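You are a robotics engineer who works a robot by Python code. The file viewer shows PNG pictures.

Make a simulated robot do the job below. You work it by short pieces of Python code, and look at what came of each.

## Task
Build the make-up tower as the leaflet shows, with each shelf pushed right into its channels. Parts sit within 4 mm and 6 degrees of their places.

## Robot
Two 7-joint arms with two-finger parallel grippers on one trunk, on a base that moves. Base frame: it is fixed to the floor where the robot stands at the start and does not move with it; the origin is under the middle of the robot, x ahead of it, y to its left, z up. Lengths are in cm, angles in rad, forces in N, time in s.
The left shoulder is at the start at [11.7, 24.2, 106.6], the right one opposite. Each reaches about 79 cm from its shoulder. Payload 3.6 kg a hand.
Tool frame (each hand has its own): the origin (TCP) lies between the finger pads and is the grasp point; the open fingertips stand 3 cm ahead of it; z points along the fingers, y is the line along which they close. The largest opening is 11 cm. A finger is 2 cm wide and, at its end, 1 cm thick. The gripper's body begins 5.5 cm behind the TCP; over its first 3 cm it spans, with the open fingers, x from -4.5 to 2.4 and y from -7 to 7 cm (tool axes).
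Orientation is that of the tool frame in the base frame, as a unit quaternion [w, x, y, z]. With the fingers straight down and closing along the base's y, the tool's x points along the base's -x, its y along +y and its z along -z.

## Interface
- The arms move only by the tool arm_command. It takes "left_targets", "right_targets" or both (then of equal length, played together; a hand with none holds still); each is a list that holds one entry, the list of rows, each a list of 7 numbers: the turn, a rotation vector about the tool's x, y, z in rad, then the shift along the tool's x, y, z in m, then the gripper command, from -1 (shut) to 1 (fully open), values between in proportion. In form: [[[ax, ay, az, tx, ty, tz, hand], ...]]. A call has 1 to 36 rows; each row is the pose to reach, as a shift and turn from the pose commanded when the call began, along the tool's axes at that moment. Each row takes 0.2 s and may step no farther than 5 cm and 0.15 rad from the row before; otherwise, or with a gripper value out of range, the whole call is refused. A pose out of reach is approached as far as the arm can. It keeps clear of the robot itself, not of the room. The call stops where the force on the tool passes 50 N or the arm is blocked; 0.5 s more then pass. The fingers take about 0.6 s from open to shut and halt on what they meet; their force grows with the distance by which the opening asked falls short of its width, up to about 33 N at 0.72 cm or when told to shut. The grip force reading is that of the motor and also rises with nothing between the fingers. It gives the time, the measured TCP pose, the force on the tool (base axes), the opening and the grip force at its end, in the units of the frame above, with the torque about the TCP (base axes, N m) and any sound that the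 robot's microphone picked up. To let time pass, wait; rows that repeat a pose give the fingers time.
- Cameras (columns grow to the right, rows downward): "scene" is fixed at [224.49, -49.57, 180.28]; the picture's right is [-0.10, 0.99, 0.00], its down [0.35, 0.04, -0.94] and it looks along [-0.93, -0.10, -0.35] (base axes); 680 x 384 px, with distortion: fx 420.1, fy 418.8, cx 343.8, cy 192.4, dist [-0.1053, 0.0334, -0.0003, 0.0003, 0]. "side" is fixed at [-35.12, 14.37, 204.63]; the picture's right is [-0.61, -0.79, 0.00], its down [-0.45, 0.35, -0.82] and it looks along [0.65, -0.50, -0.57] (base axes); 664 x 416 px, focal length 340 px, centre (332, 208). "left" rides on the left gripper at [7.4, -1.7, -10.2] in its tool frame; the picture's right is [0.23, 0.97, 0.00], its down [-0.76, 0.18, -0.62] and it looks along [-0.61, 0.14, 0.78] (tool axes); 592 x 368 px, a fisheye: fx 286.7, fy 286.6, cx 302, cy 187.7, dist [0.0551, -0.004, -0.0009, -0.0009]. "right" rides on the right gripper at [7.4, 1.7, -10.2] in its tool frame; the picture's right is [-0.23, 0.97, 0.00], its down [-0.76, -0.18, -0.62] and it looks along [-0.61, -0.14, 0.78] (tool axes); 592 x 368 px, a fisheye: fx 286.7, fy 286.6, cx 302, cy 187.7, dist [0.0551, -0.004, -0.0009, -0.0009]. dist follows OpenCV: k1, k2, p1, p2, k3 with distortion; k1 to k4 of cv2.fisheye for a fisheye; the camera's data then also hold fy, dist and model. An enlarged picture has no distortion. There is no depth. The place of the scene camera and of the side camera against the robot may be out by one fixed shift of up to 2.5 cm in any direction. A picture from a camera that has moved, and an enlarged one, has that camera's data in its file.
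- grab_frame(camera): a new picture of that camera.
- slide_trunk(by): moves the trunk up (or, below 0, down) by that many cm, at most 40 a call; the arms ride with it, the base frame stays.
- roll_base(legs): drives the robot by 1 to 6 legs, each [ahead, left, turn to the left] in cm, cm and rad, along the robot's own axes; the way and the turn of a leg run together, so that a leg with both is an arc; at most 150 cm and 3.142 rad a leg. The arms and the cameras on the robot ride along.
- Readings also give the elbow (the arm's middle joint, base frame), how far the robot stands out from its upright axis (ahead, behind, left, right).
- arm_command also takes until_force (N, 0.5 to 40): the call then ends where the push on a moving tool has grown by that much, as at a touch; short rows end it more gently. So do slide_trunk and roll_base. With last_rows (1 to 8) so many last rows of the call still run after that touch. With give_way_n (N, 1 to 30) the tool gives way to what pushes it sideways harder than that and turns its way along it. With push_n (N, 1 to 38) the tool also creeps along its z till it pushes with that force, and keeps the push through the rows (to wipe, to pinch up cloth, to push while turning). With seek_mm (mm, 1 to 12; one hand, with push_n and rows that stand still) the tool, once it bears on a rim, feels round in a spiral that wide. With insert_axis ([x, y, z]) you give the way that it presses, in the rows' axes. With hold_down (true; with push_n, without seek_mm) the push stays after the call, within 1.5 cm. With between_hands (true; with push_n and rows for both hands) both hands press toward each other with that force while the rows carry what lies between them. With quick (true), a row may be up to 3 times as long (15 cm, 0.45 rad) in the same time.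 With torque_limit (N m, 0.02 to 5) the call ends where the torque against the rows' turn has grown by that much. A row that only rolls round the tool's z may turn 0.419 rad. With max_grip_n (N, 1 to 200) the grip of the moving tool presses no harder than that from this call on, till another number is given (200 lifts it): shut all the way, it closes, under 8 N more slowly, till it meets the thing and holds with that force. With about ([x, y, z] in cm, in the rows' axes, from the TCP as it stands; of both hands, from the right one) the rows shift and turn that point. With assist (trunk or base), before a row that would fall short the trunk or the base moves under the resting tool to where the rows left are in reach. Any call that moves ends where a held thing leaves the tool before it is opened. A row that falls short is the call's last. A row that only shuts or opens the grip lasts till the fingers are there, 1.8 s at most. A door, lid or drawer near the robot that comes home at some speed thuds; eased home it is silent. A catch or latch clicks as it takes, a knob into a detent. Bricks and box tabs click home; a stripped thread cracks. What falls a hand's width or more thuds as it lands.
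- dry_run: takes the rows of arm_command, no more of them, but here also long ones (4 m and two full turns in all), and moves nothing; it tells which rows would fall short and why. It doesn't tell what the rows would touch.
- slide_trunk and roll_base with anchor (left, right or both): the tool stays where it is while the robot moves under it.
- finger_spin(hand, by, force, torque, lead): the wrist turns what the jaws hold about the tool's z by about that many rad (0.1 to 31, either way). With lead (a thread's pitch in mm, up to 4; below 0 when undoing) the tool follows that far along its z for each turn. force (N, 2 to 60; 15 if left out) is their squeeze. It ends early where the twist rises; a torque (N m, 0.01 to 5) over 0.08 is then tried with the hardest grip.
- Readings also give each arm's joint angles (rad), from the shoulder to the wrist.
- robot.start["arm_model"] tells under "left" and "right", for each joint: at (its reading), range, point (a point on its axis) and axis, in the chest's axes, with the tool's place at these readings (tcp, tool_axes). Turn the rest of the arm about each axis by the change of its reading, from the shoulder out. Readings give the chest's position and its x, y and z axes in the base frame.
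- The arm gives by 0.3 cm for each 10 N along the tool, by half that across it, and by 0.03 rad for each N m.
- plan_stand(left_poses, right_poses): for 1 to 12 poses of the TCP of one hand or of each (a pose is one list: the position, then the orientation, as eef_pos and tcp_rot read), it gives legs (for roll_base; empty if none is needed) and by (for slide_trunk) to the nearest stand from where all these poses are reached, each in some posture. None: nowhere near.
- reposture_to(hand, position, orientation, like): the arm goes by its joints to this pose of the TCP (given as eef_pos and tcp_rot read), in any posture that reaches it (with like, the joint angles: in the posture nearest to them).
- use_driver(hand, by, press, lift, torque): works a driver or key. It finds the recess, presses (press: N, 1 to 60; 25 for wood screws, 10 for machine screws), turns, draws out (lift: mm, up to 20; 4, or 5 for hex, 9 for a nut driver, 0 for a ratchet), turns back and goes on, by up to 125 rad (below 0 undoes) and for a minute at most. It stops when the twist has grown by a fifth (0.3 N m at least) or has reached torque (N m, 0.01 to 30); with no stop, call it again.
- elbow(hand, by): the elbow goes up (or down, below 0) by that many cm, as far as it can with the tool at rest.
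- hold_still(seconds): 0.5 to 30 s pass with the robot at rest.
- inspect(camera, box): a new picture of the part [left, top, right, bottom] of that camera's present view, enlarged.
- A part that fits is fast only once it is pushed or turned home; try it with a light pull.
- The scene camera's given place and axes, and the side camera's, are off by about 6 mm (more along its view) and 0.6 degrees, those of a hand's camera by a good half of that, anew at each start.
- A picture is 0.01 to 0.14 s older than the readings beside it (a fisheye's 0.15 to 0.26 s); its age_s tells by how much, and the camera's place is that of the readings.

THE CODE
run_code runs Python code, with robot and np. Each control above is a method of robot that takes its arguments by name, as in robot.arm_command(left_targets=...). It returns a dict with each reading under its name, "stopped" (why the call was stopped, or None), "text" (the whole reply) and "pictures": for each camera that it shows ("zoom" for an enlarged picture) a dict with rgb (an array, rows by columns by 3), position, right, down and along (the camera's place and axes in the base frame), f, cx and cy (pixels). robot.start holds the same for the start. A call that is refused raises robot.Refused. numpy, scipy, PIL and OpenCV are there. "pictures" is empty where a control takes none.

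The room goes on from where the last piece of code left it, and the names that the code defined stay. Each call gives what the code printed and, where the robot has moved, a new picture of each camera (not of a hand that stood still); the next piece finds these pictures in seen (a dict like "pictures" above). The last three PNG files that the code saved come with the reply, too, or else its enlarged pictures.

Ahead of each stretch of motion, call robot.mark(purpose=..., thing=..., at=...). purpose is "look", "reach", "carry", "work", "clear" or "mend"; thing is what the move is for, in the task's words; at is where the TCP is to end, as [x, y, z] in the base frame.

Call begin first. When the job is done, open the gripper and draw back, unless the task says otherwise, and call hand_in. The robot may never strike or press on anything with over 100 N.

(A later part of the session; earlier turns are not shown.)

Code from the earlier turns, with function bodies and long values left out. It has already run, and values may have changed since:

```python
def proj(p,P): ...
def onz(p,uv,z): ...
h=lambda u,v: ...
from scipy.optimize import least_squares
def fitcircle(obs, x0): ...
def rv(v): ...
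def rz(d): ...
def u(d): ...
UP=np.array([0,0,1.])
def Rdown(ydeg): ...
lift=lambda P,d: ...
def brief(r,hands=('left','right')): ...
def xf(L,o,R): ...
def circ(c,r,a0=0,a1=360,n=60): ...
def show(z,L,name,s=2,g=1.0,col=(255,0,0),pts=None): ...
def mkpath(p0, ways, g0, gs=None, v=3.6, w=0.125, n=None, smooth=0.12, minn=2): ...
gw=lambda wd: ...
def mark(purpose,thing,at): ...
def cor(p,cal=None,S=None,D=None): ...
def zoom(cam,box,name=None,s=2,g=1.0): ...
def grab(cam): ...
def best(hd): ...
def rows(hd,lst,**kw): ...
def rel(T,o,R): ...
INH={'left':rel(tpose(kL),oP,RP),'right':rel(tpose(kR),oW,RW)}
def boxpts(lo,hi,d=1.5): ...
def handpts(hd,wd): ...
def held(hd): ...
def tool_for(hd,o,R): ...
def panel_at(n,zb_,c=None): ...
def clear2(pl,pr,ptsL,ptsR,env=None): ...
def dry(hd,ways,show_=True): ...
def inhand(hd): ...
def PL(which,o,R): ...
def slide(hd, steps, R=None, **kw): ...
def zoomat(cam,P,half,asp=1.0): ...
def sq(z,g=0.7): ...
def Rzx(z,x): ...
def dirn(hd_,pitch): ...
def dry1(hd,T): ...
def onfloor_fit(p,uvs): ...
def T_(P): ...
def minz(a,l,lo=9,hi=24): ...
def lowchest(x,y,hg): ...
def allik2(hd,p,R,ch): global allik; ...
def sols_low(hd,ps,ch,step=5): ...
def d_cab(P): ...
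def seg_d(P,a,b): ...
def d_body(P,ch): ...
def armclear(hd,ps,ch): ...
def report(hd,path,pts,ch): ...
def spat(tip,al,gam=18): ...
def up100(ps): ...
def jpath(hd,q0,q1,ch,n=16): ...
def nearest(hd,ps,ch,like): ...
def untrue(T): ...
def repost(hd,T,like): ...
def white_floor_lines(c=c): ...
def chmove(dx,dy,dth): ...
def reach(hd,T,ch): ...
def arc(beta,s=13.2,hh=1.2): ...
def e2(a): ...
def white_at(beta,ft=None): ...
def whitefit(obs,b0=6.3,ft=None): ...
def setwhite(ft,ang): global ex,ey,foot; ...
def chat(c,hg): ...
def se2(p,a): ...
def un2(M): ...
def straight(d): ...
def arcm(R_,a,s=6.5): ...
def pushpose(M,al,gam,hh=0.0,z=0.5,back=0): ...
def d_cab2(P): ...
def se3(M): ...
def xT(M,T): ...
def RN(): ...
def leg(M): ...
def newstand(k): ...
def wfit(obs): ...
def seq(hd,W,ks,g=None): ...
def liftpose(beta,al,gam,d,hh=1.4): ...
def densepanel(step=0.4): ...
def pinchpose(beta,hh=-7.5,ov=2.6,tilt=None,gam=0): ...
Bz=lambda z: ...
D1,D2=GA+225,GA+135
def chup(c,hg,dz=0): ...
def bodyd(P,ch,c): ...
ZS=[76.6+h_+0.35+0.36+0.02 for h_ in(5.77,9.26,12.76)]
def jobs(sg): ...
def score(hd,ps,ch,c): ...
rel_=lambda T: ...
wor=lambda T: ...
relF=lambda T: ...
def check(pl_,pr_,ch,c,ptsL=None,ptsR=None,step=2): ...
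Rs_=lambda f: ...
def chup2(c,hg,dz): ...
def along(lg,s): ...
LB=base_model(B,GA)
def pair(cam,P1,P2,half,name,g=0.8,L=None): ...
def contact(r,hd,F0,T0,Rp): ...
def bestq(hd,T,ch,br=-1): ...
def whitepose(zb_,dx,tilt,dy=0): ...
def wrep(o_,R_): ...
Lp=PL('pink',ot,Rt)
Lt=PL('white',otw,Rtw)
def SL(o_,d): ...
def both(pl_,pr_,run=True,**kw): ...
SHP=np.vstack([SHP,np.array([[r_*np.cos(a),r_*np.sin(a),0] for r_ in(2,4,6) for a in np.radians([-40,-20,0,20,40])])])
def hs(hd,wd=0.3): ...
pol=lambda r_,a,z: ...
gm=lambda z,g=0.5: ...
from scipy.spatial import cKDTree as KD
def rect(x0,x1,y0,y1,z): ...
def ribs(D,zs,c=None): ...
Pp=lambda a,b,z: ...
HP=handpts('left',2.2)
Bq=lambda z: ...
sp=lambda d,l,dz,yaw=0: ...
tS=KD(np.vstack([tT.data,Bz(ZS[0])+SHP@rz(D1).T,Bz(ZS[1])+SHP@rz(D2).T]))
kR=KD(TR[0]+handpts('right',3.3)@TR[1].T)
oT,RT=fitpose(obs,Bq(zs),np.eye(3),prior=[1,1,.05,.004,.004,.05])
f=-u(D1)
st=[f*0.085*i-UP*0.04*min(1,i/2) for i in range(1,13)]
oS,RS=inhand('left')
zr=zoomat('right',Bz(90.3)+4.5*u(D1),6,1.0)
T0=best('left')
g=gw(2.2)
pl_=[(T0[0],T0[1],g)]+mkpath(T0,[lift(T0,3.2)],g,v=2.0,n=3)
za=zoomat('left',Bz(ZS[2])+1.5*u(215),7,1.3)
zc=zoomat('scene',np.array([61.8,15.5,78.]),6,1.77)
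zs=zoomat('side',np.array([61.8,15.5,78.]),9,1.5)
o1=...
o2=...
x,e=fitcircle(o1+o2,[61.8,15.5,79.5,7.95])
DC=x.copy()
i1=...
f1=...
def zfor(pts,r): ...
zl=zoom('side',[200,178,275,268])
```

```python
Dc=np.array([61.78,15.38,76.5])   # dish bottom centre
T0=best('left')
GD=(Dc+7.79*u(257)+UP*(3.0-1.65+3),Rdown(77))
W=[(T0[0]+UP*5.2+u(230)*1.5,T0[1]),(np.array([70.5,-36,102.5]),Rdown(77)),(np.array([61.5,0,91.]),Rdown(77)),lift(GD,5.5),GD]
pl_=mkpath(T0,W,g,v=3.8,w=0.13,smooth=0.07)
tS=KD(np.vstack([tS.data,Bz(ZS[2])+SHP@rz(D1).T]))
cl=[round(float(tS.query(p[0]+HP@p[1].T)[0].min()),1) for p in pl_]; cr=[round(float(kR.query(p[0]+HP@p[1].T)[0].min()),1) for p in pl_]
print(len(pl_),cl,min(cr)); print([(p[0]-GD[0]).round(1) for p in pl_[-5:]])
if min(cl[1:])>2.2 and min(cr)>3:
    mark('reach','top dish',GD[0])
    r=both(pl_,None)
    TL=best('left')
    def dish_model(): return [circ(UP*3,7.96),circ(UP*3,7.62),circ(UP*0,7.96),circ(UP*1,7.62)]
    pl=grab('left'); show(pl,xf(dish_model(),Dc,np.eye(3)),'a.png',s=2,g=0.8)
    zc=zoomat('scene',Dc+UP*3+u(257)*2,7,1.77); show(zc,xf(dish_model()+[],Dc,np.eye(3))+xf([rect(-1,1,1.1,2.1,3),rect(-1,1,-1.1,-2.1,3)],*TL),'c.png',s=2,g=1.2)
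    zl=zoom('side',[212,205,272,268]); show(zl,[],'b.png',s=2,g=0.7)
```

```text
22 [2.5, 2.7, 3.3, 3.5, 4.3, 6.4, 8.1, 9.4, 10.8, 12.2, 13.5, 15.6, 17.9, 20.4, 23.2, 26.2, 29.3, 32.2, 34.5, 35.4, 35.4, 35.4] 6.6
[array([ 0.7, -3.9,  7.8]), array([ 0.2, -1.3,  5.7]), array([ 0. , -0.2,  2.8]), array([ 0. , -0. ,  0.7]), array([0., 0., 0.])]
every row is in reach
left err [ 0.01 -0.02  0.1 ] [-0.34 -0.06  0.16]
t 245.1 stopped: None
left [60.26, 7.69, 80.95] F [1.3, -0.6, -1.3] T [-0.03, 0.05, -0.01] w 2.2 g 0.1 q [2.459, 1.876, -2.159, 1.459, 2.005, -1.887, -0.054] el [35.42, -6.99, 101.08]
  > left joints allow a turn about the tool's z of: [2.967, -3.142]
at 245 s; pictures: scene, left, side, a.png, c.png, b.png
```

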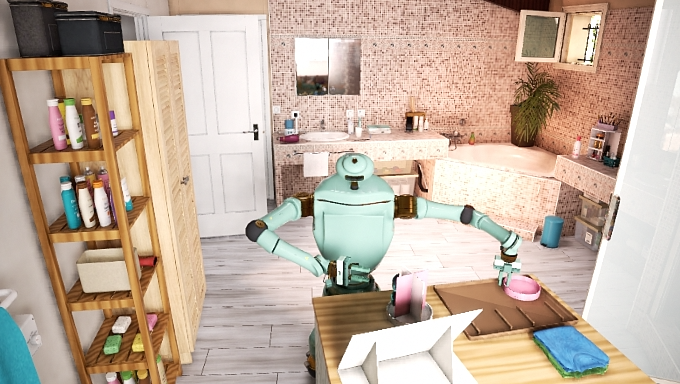

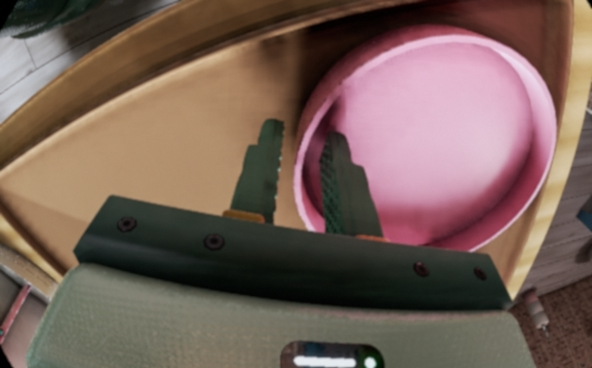

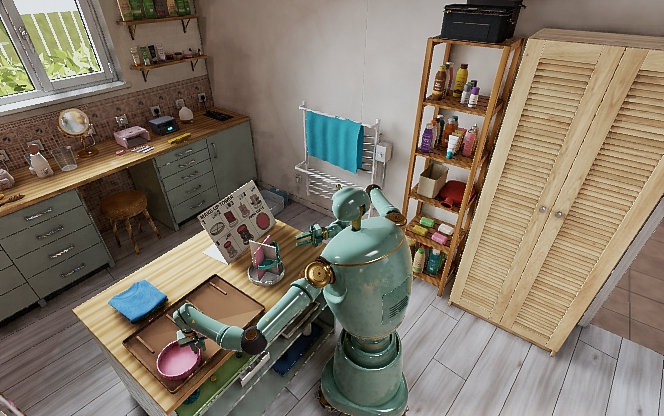

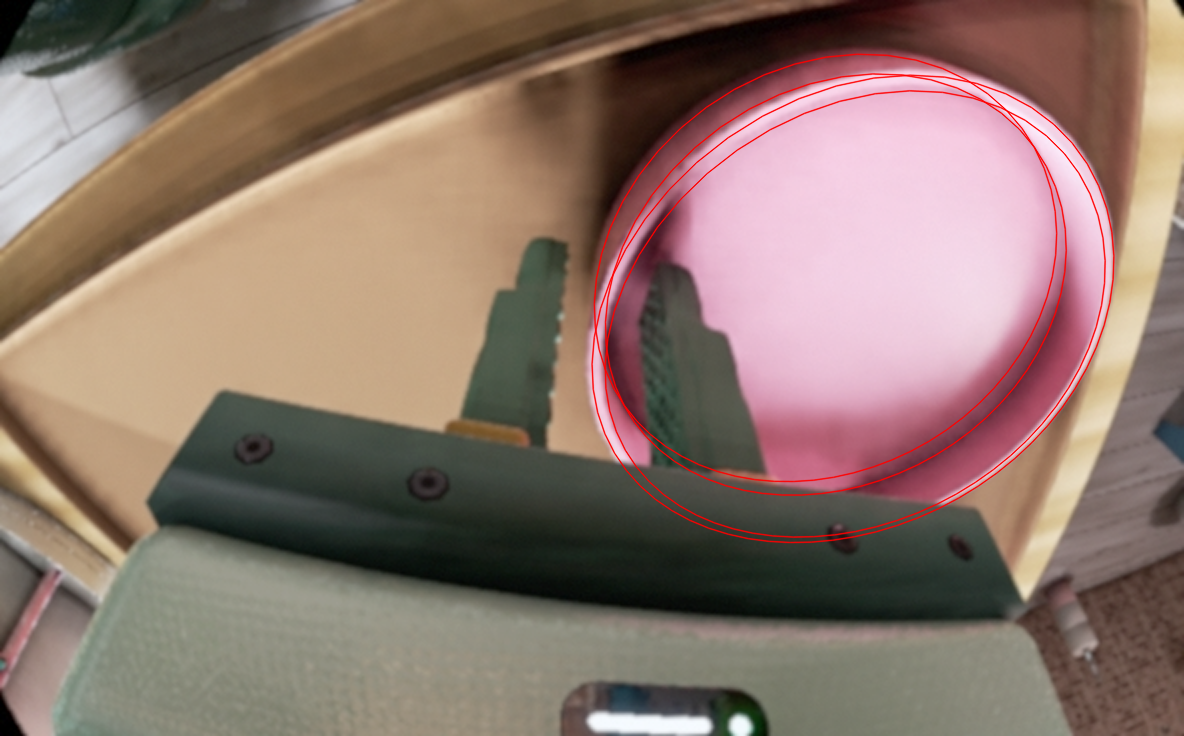

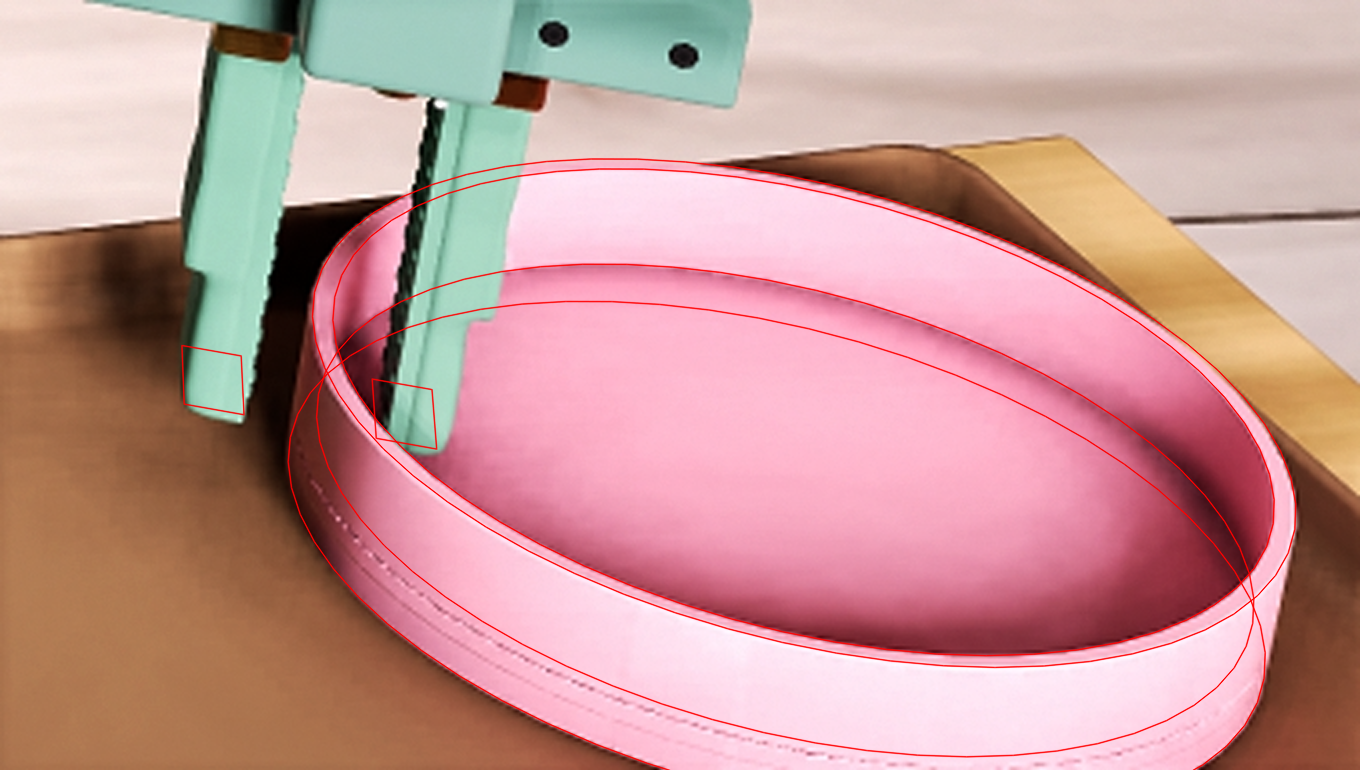

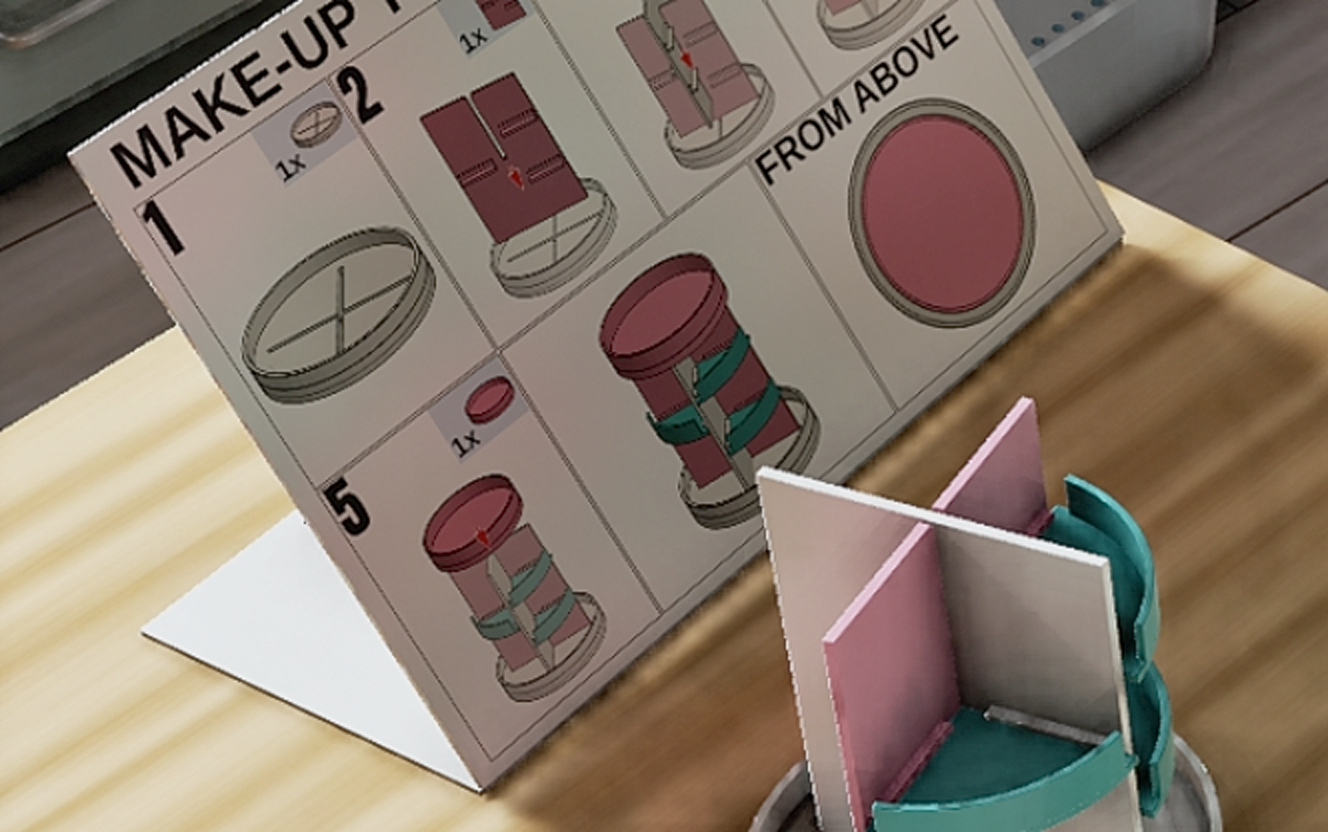

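```python
r=rows('left',[[0,0,0,0,0,0,-1]]); brief(r,('left',))
TL=best('left')
zd=zoom('left',[280,5,575,265]); show(zd,xf(dish_model(),Dc,np.eye(3)),'a.png',s=2,g=1.3)
zc=zoomat('scene',Dc+UP*2,6.5,1.77); show(zc,xf(dish_model()+[],Dc,np.eye(3)),'c.png',s=2,g=1.2)
print(rel(TL,Dc,np.eye(3)))
```

```text
t 245.7 stopped: None
left [60.26, 7.66, 80.83] F [-0.2, 0.2, -0.5] T [-0.01, -0.02, 0.04] w 0.26 g 32.9 q [2.456, 1.878, -2.159, 1.464, 2.0, -1.883, -0.051] el [35.03, -6.53, 100.93]
  > left joints allow a turn about the tool's z of: [2.967, -3.142]
(array([-0.08,  7.86,  4.36]), array([[-0.98,  0.22,  0.  ],
       [ 0.22,  0.98,  0.  ],
       [-0.  ,  0.  , -1.  ]]))
at 246 s; pictures: scene, left, side, a.png, c.png
```

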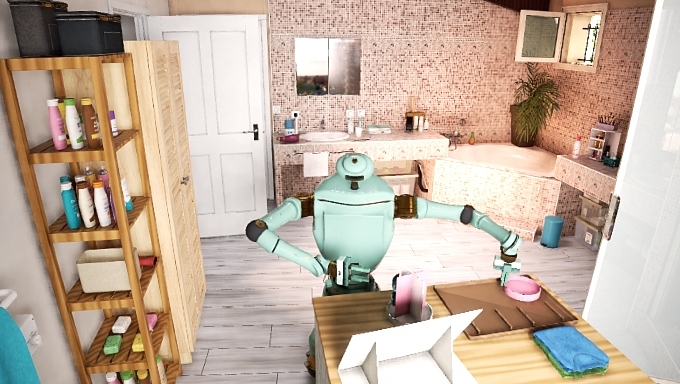

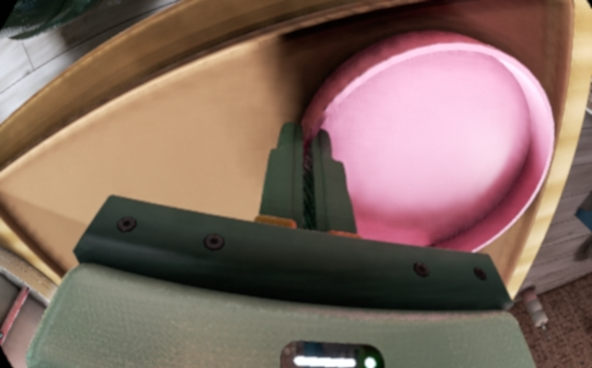

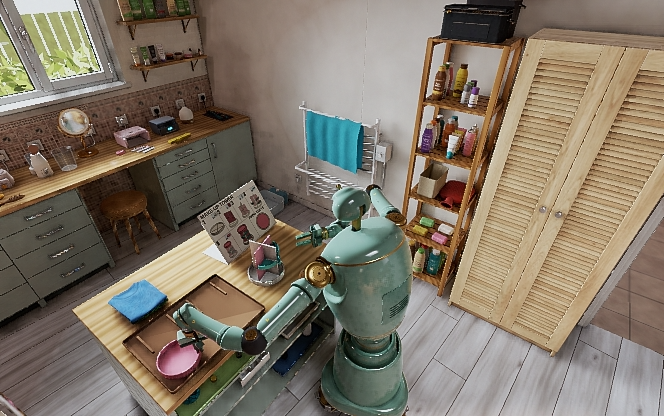

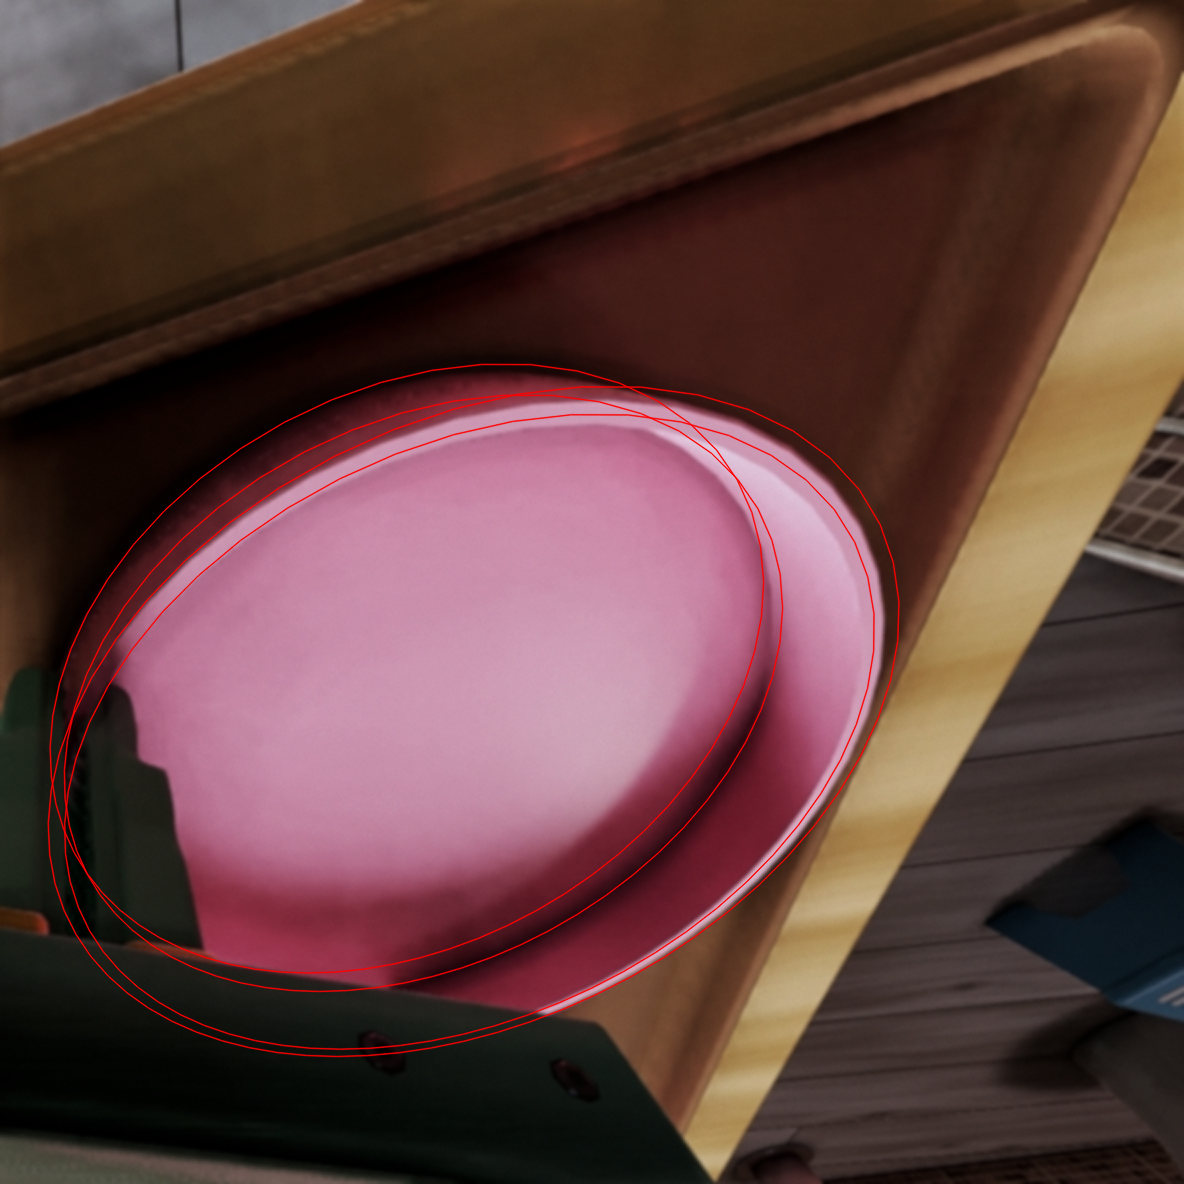

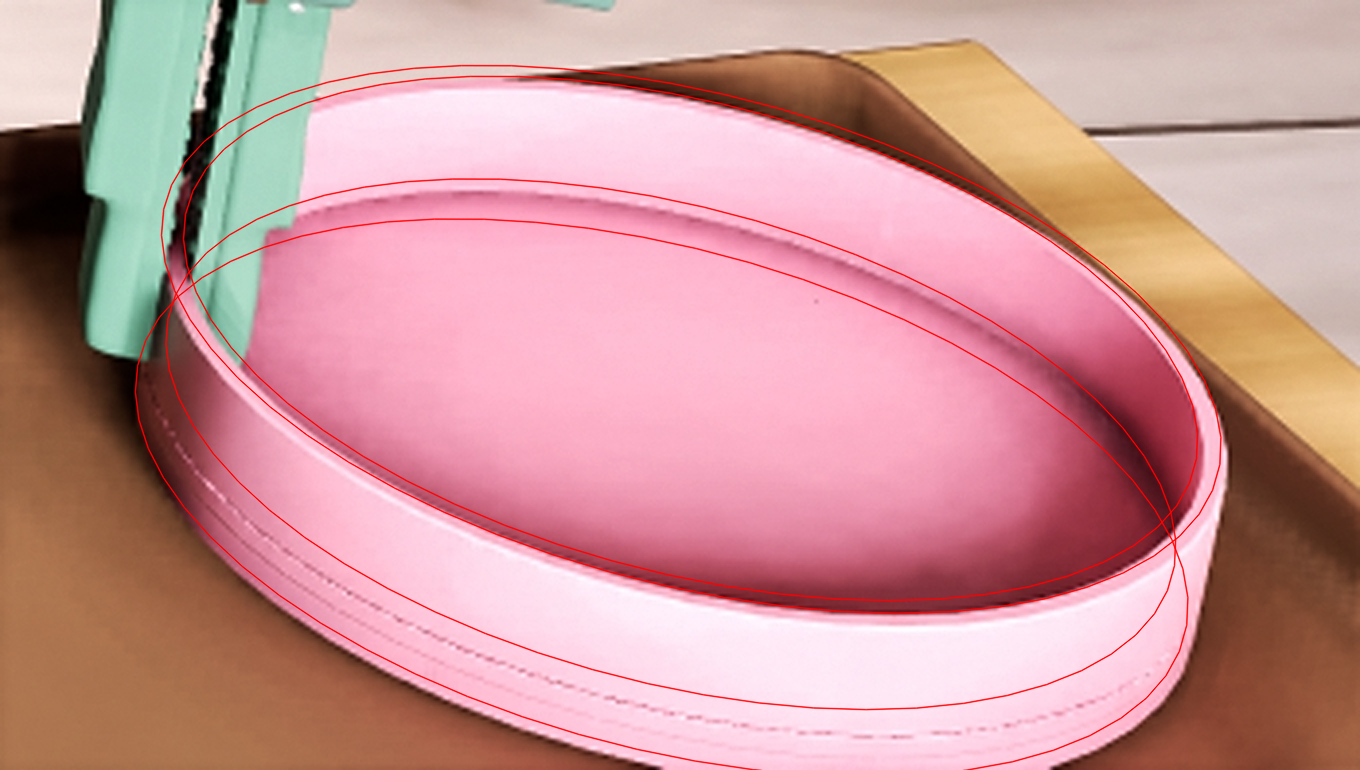

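```python
o1=[(zc,h(*p)) for p in[(340,93),(480,76),(800,130),(1050,228),(1228,465),(1130,587),(880,628),(600,585),(350,485),(200,350)]]
o2=[(zd,h(*p)) for p in[(130,621),(300,471),(450,412),(600,394),(750,425),(850,505),(886,635),(840,790),(720,915),(560,1008)]]
x1=fitcircle(o1,[62.1,15.4,79.5,7.96]); x2=fitcircle(o2,[62.1,15.4,79.5,7.96]); print(x1,x2)
def fitdish(obs,o0,R0,prior=(2,2,2,.05,.05)):
    # obs: (pic,uv,(r,z)) points on circles of the dish
    def f(x):
        o=o0+x[:3]; R=rv(np.r_[x[3:],0])@R0; r=[]
        for p,uv,(rr,zz) in obs:
            C=o+circ(UP*zz,rr,n=721)@R.T; c=cor(p); ok=((C-c['position'])@c['along'])>1; C=C[ok]; q=proj(c,C); i=np.argmin(np.linalg.norm(q-uv,axis=1)); j=i+1 if i+1<len(q) else i-1
            t=(q[j]-q[i])*(1 if j>i else -1); t/=np.linalg.norm(t); d=np.array(uv)-q[i]
            r.append((d[0]*t[1]-d[1]*t[0])*np.linalg.norm(C[i]-c['position'])/p['f']/0.03)
        return r+list(x/np.array(prior))
    s=least_squares(f,np.zeros(5),loss='soft_l1',diff_step=None,x_scale=[1,1,1,.1,.1]); print('res',(s.fun[:len(obs)]*.03).round(2)); return o0+s.x[:3],rv(np.r_[s.x[3:],0])@R0
oD,RD=fitdish([(p,uv,(7.96,3)) for p,uv in o1],Dc,np.eye(3),(2,2,.02,.002,.002)); print('scene',oD,rel(TL,oD,RD)[0])
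oD2,RD2=fitdish([(p,uv,(7.96,3)) for p,uv in o2],Dc,np.eye(3),(2,2,.1,.003,.003)); print('left',oD2,rel(TL,oD2,RD2)[0])
```

```text
(array([224.63, -48.91, 179.69,   0.  ]), np.float64(4.110411714319497e-06)) (array([52.55,  7.68, 91.21,  0.  ]), np.float64(1.096694935011235e-07))
res [-0.01 -0.05  0.07 -0.14 -0.04 -0.    0.02 -0.   -0.11 -0.03]
scene [62.21 15.3  76.5 ] [-0.52  7.88  4.35]
res [ 0.08 -0.07 -0.04 -0.    0.02  0.02  0.   -0.18 -0.01  0.06]
left [61.88 15.24 76.48] [-0.21  7.74  4.37]
at 246 s; pictures: none, as the robot has not moved
```

```python
INH['left']=(np.array([-0.28,7.78,4.37]),rel(TL,Dc,np.eye(3))[1])
DP_=np.vstack([circ(UP*z_,r_,n=50) for z_,r_ in((0,7.96),(1.5,7.96),(3,7.96),(0,5),(0,2.5))])
HD=np.vstack([handpts('left',0.3),INH['left'][0]+DP_@INH['left'][1].T])
Hv=tool_for('left',Bq(95.55+3.5),np.eye(3))
W=[lift(TL,5),(np.array([72,-19,102.]),TL[1]),(Hv[0]+np.array([-3,7,1.2]),Hv[1]),Hv]
pl_=mkpath(TL,W,-1,v=3.2,w=0.1,smooth=0.09)
cl=[round(float(tS.query(p[0]+HD@p[1].T)[0].min()),1) for p in pl_]; cr=[round(float(kR.query(p[0]+HD@p[1].T)[0].min()),1) for p in pl_]
print(len(pl_),cl,min(cr),Hv[0])
if min(cl)>2.5 and min(cr)>3:
    mark('carry','top dish',Hv[0])
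    r=both(pl_,None)
    oD,RD=inhand('left'); Ld=xf(dish_model(),oD,RD)
    zr=zoomat('right',Bq(97.5),9,1.0); show(zr,[],'b.png',s=2,g=0.55)
    zc=zoomat('scene',Bq(98),8,1.77); show(zc,Ld+Lt+Lp,'c.png',s=2,g=1.2)
    zd=zoom('left',[280,5,575,265]); show(zd,Ld,'a.png',s=2,g=1.0)
```

```text
24 [35.4, 35.3, 34.7, 32.9, 30.5, 27.9, 25.4, 23.0, 20.7, 18.6, 16.8, 15.4, 13.5, 10.9, 8.2, 5.7, 3.8, 3.7, 4.1, 4.4, 4.2, 3.8, 3.5, 3.5] 9.7 [ 81.61 -42.67 103.42]
every row is in reach
left err [-0.01 -0.09 -0.16] [-0.24  0.09 -0.09]
t 250.8 stopped: None
left [81.76, -42.77, 103.28] F [-0.8, -0.3, -2.3] T [-0.11, 0.04, -0.03] w 0.26 g 33.3 q [2.267, 0.63, -1.627, 1.751, 2.662, -2.098, 1.557] el [65.57, -19.29, 117.74]
  > left joints allow a turn about the tool's z of: [5.061, -2.094]
at 251 s; pictures: scene, left, side, b.png, c.png, a.png
```

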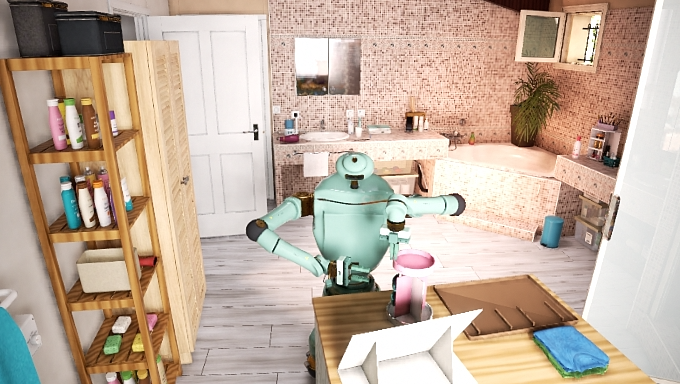

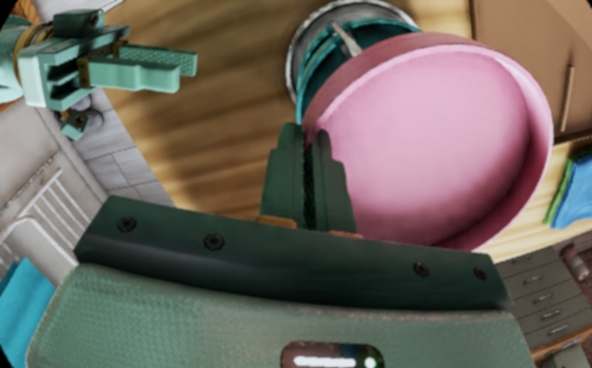

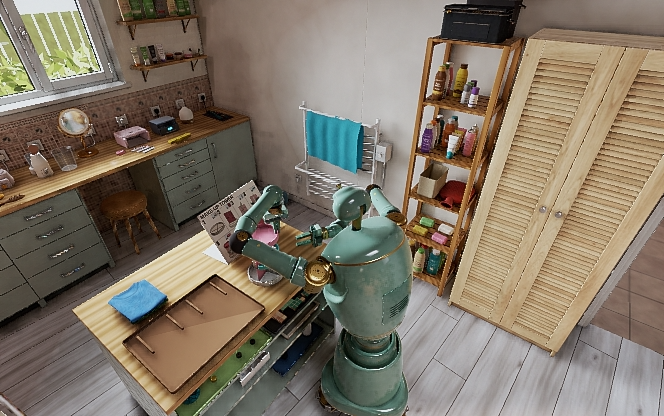

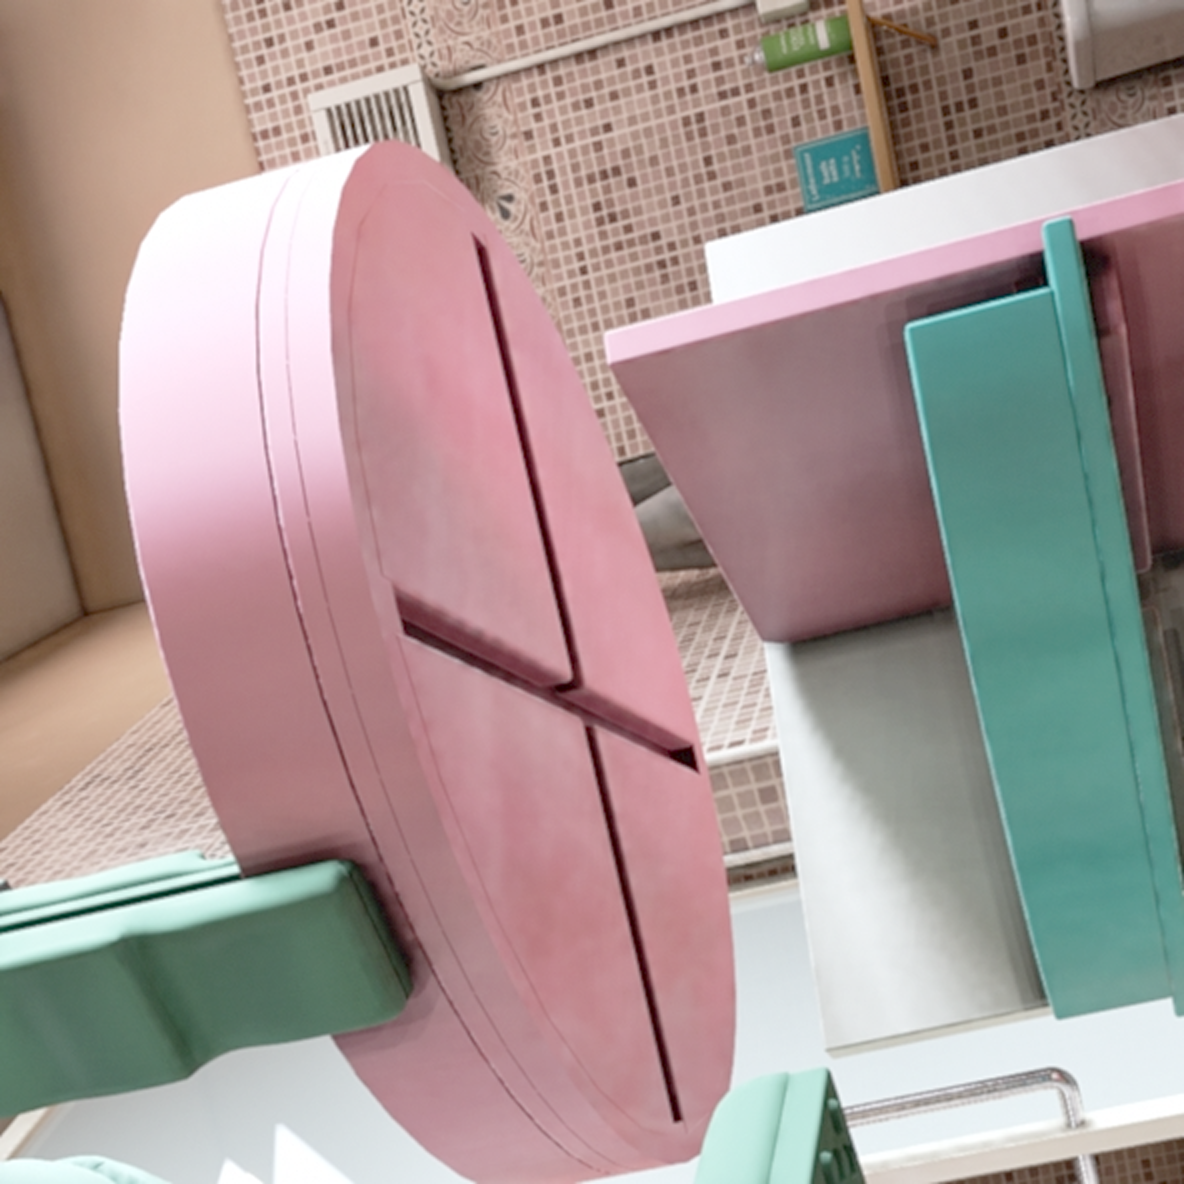

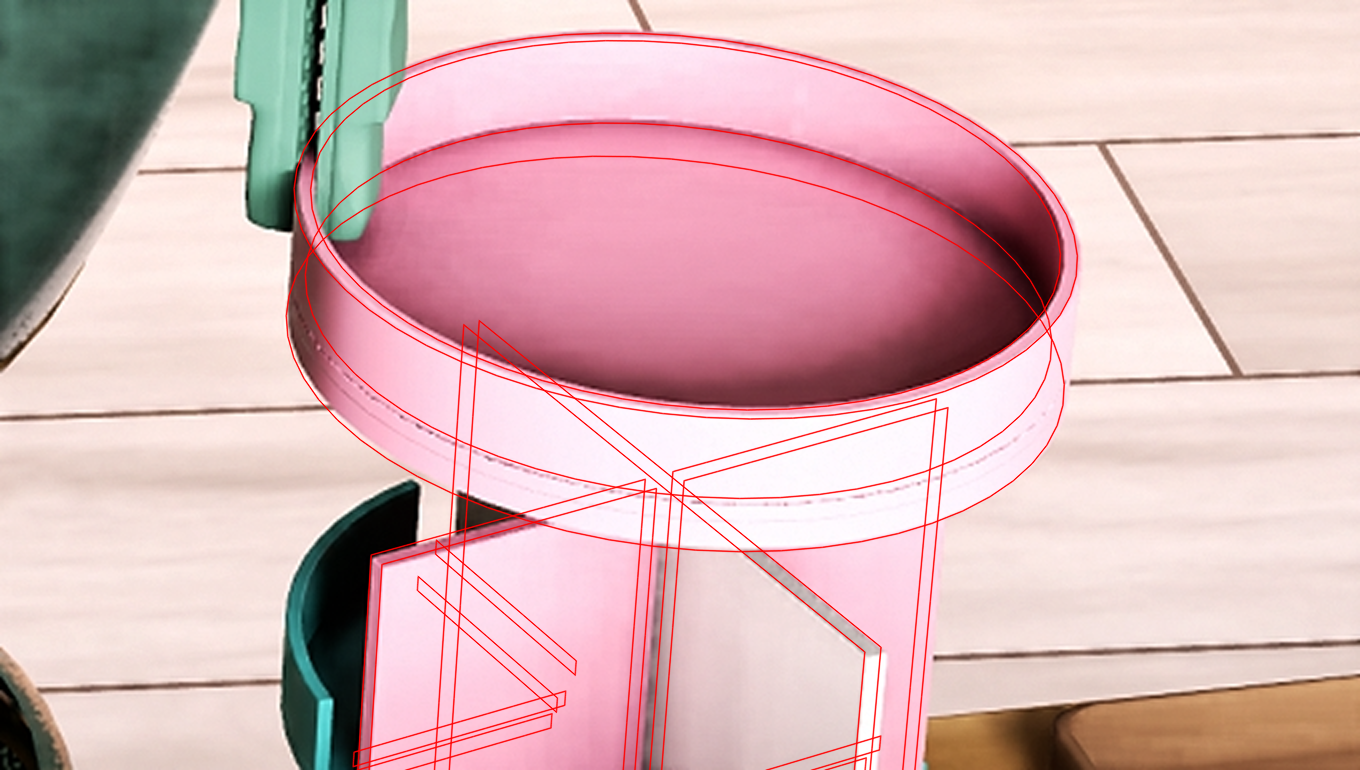

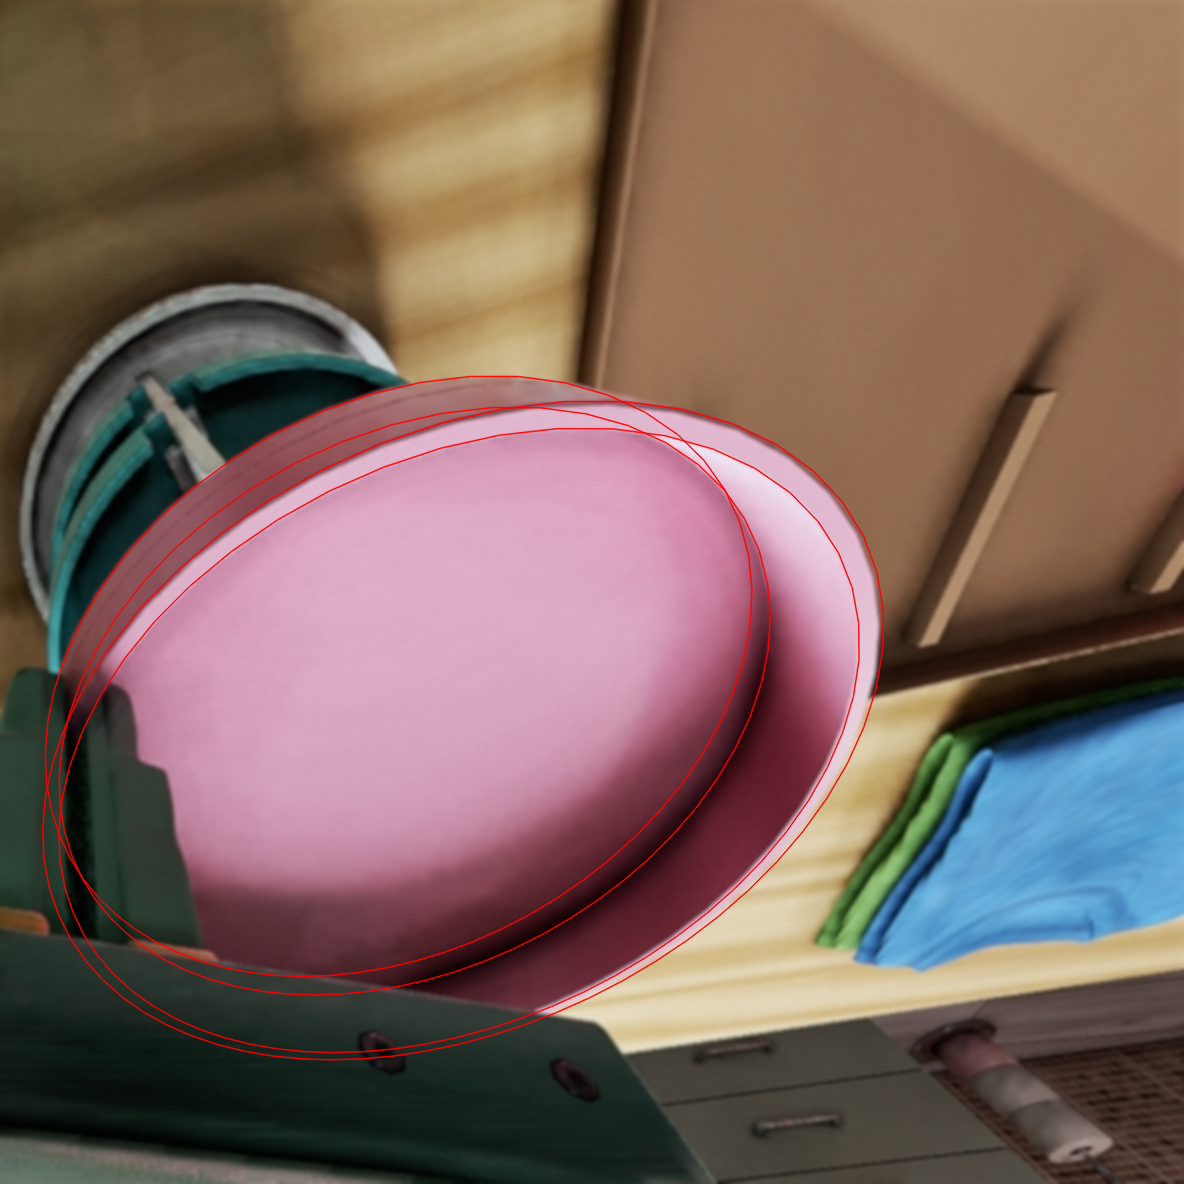

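```python
z0=oD[2]
for nm,p in dict(A_near1=(395,593),A_near2=(404,634),A_far1=(692,746),A_far2=(700,773),B_top1=(471,232),B_top2=(485,238),B_bot1=(674,1122),B_bot2=(682,1120)).items():
    P=onz(cor(zr),h(*p),z0)-oD; print(nm,P.round(2),np.hypot(*P[:2]).round(2),(np.degrees(np.arctan2(P[1],P[0]))%360).round(1))
zr2=zoomat('right',oD+u(275)*1.0,6.5,1.0); show(zr2,[],'b.png',s=2,g=0.8)
zr3=zoomat('right',oD+u(275)*2.5,2.5,1.0); show(zr3,[],'a.png',s=2,g=0.8)
zs=zoomat('side',Bq(97),10,1.4); show(zs,Ld+Lt+Lp,'c.png',s=2,g=0.8)
```

```text
A_near1 [ 1.59 -6.77  0.  ] 6.95 283.2
A_near2 [ 1.11 -6.92  0.  ] 7.01 279.1
A_far1 [-1.68  7.09  0.  ] 7.28 103.3
A_far2 [-2.23  7.14  0.  ] 7.48 107.3
B_top1 [6.76 1.6  0.  ] 6.94 13.3
B_top2 [6.78 2.32 0.  ] 7.16 18.9
B_bot1 [-7.13 -1.83  0.  ] 7.36 194.4
B_bot2 [-7.25 -1.33  0.  ] 7.37 190.4
at 251 s; pictures: b.png, a.png, c.png
```

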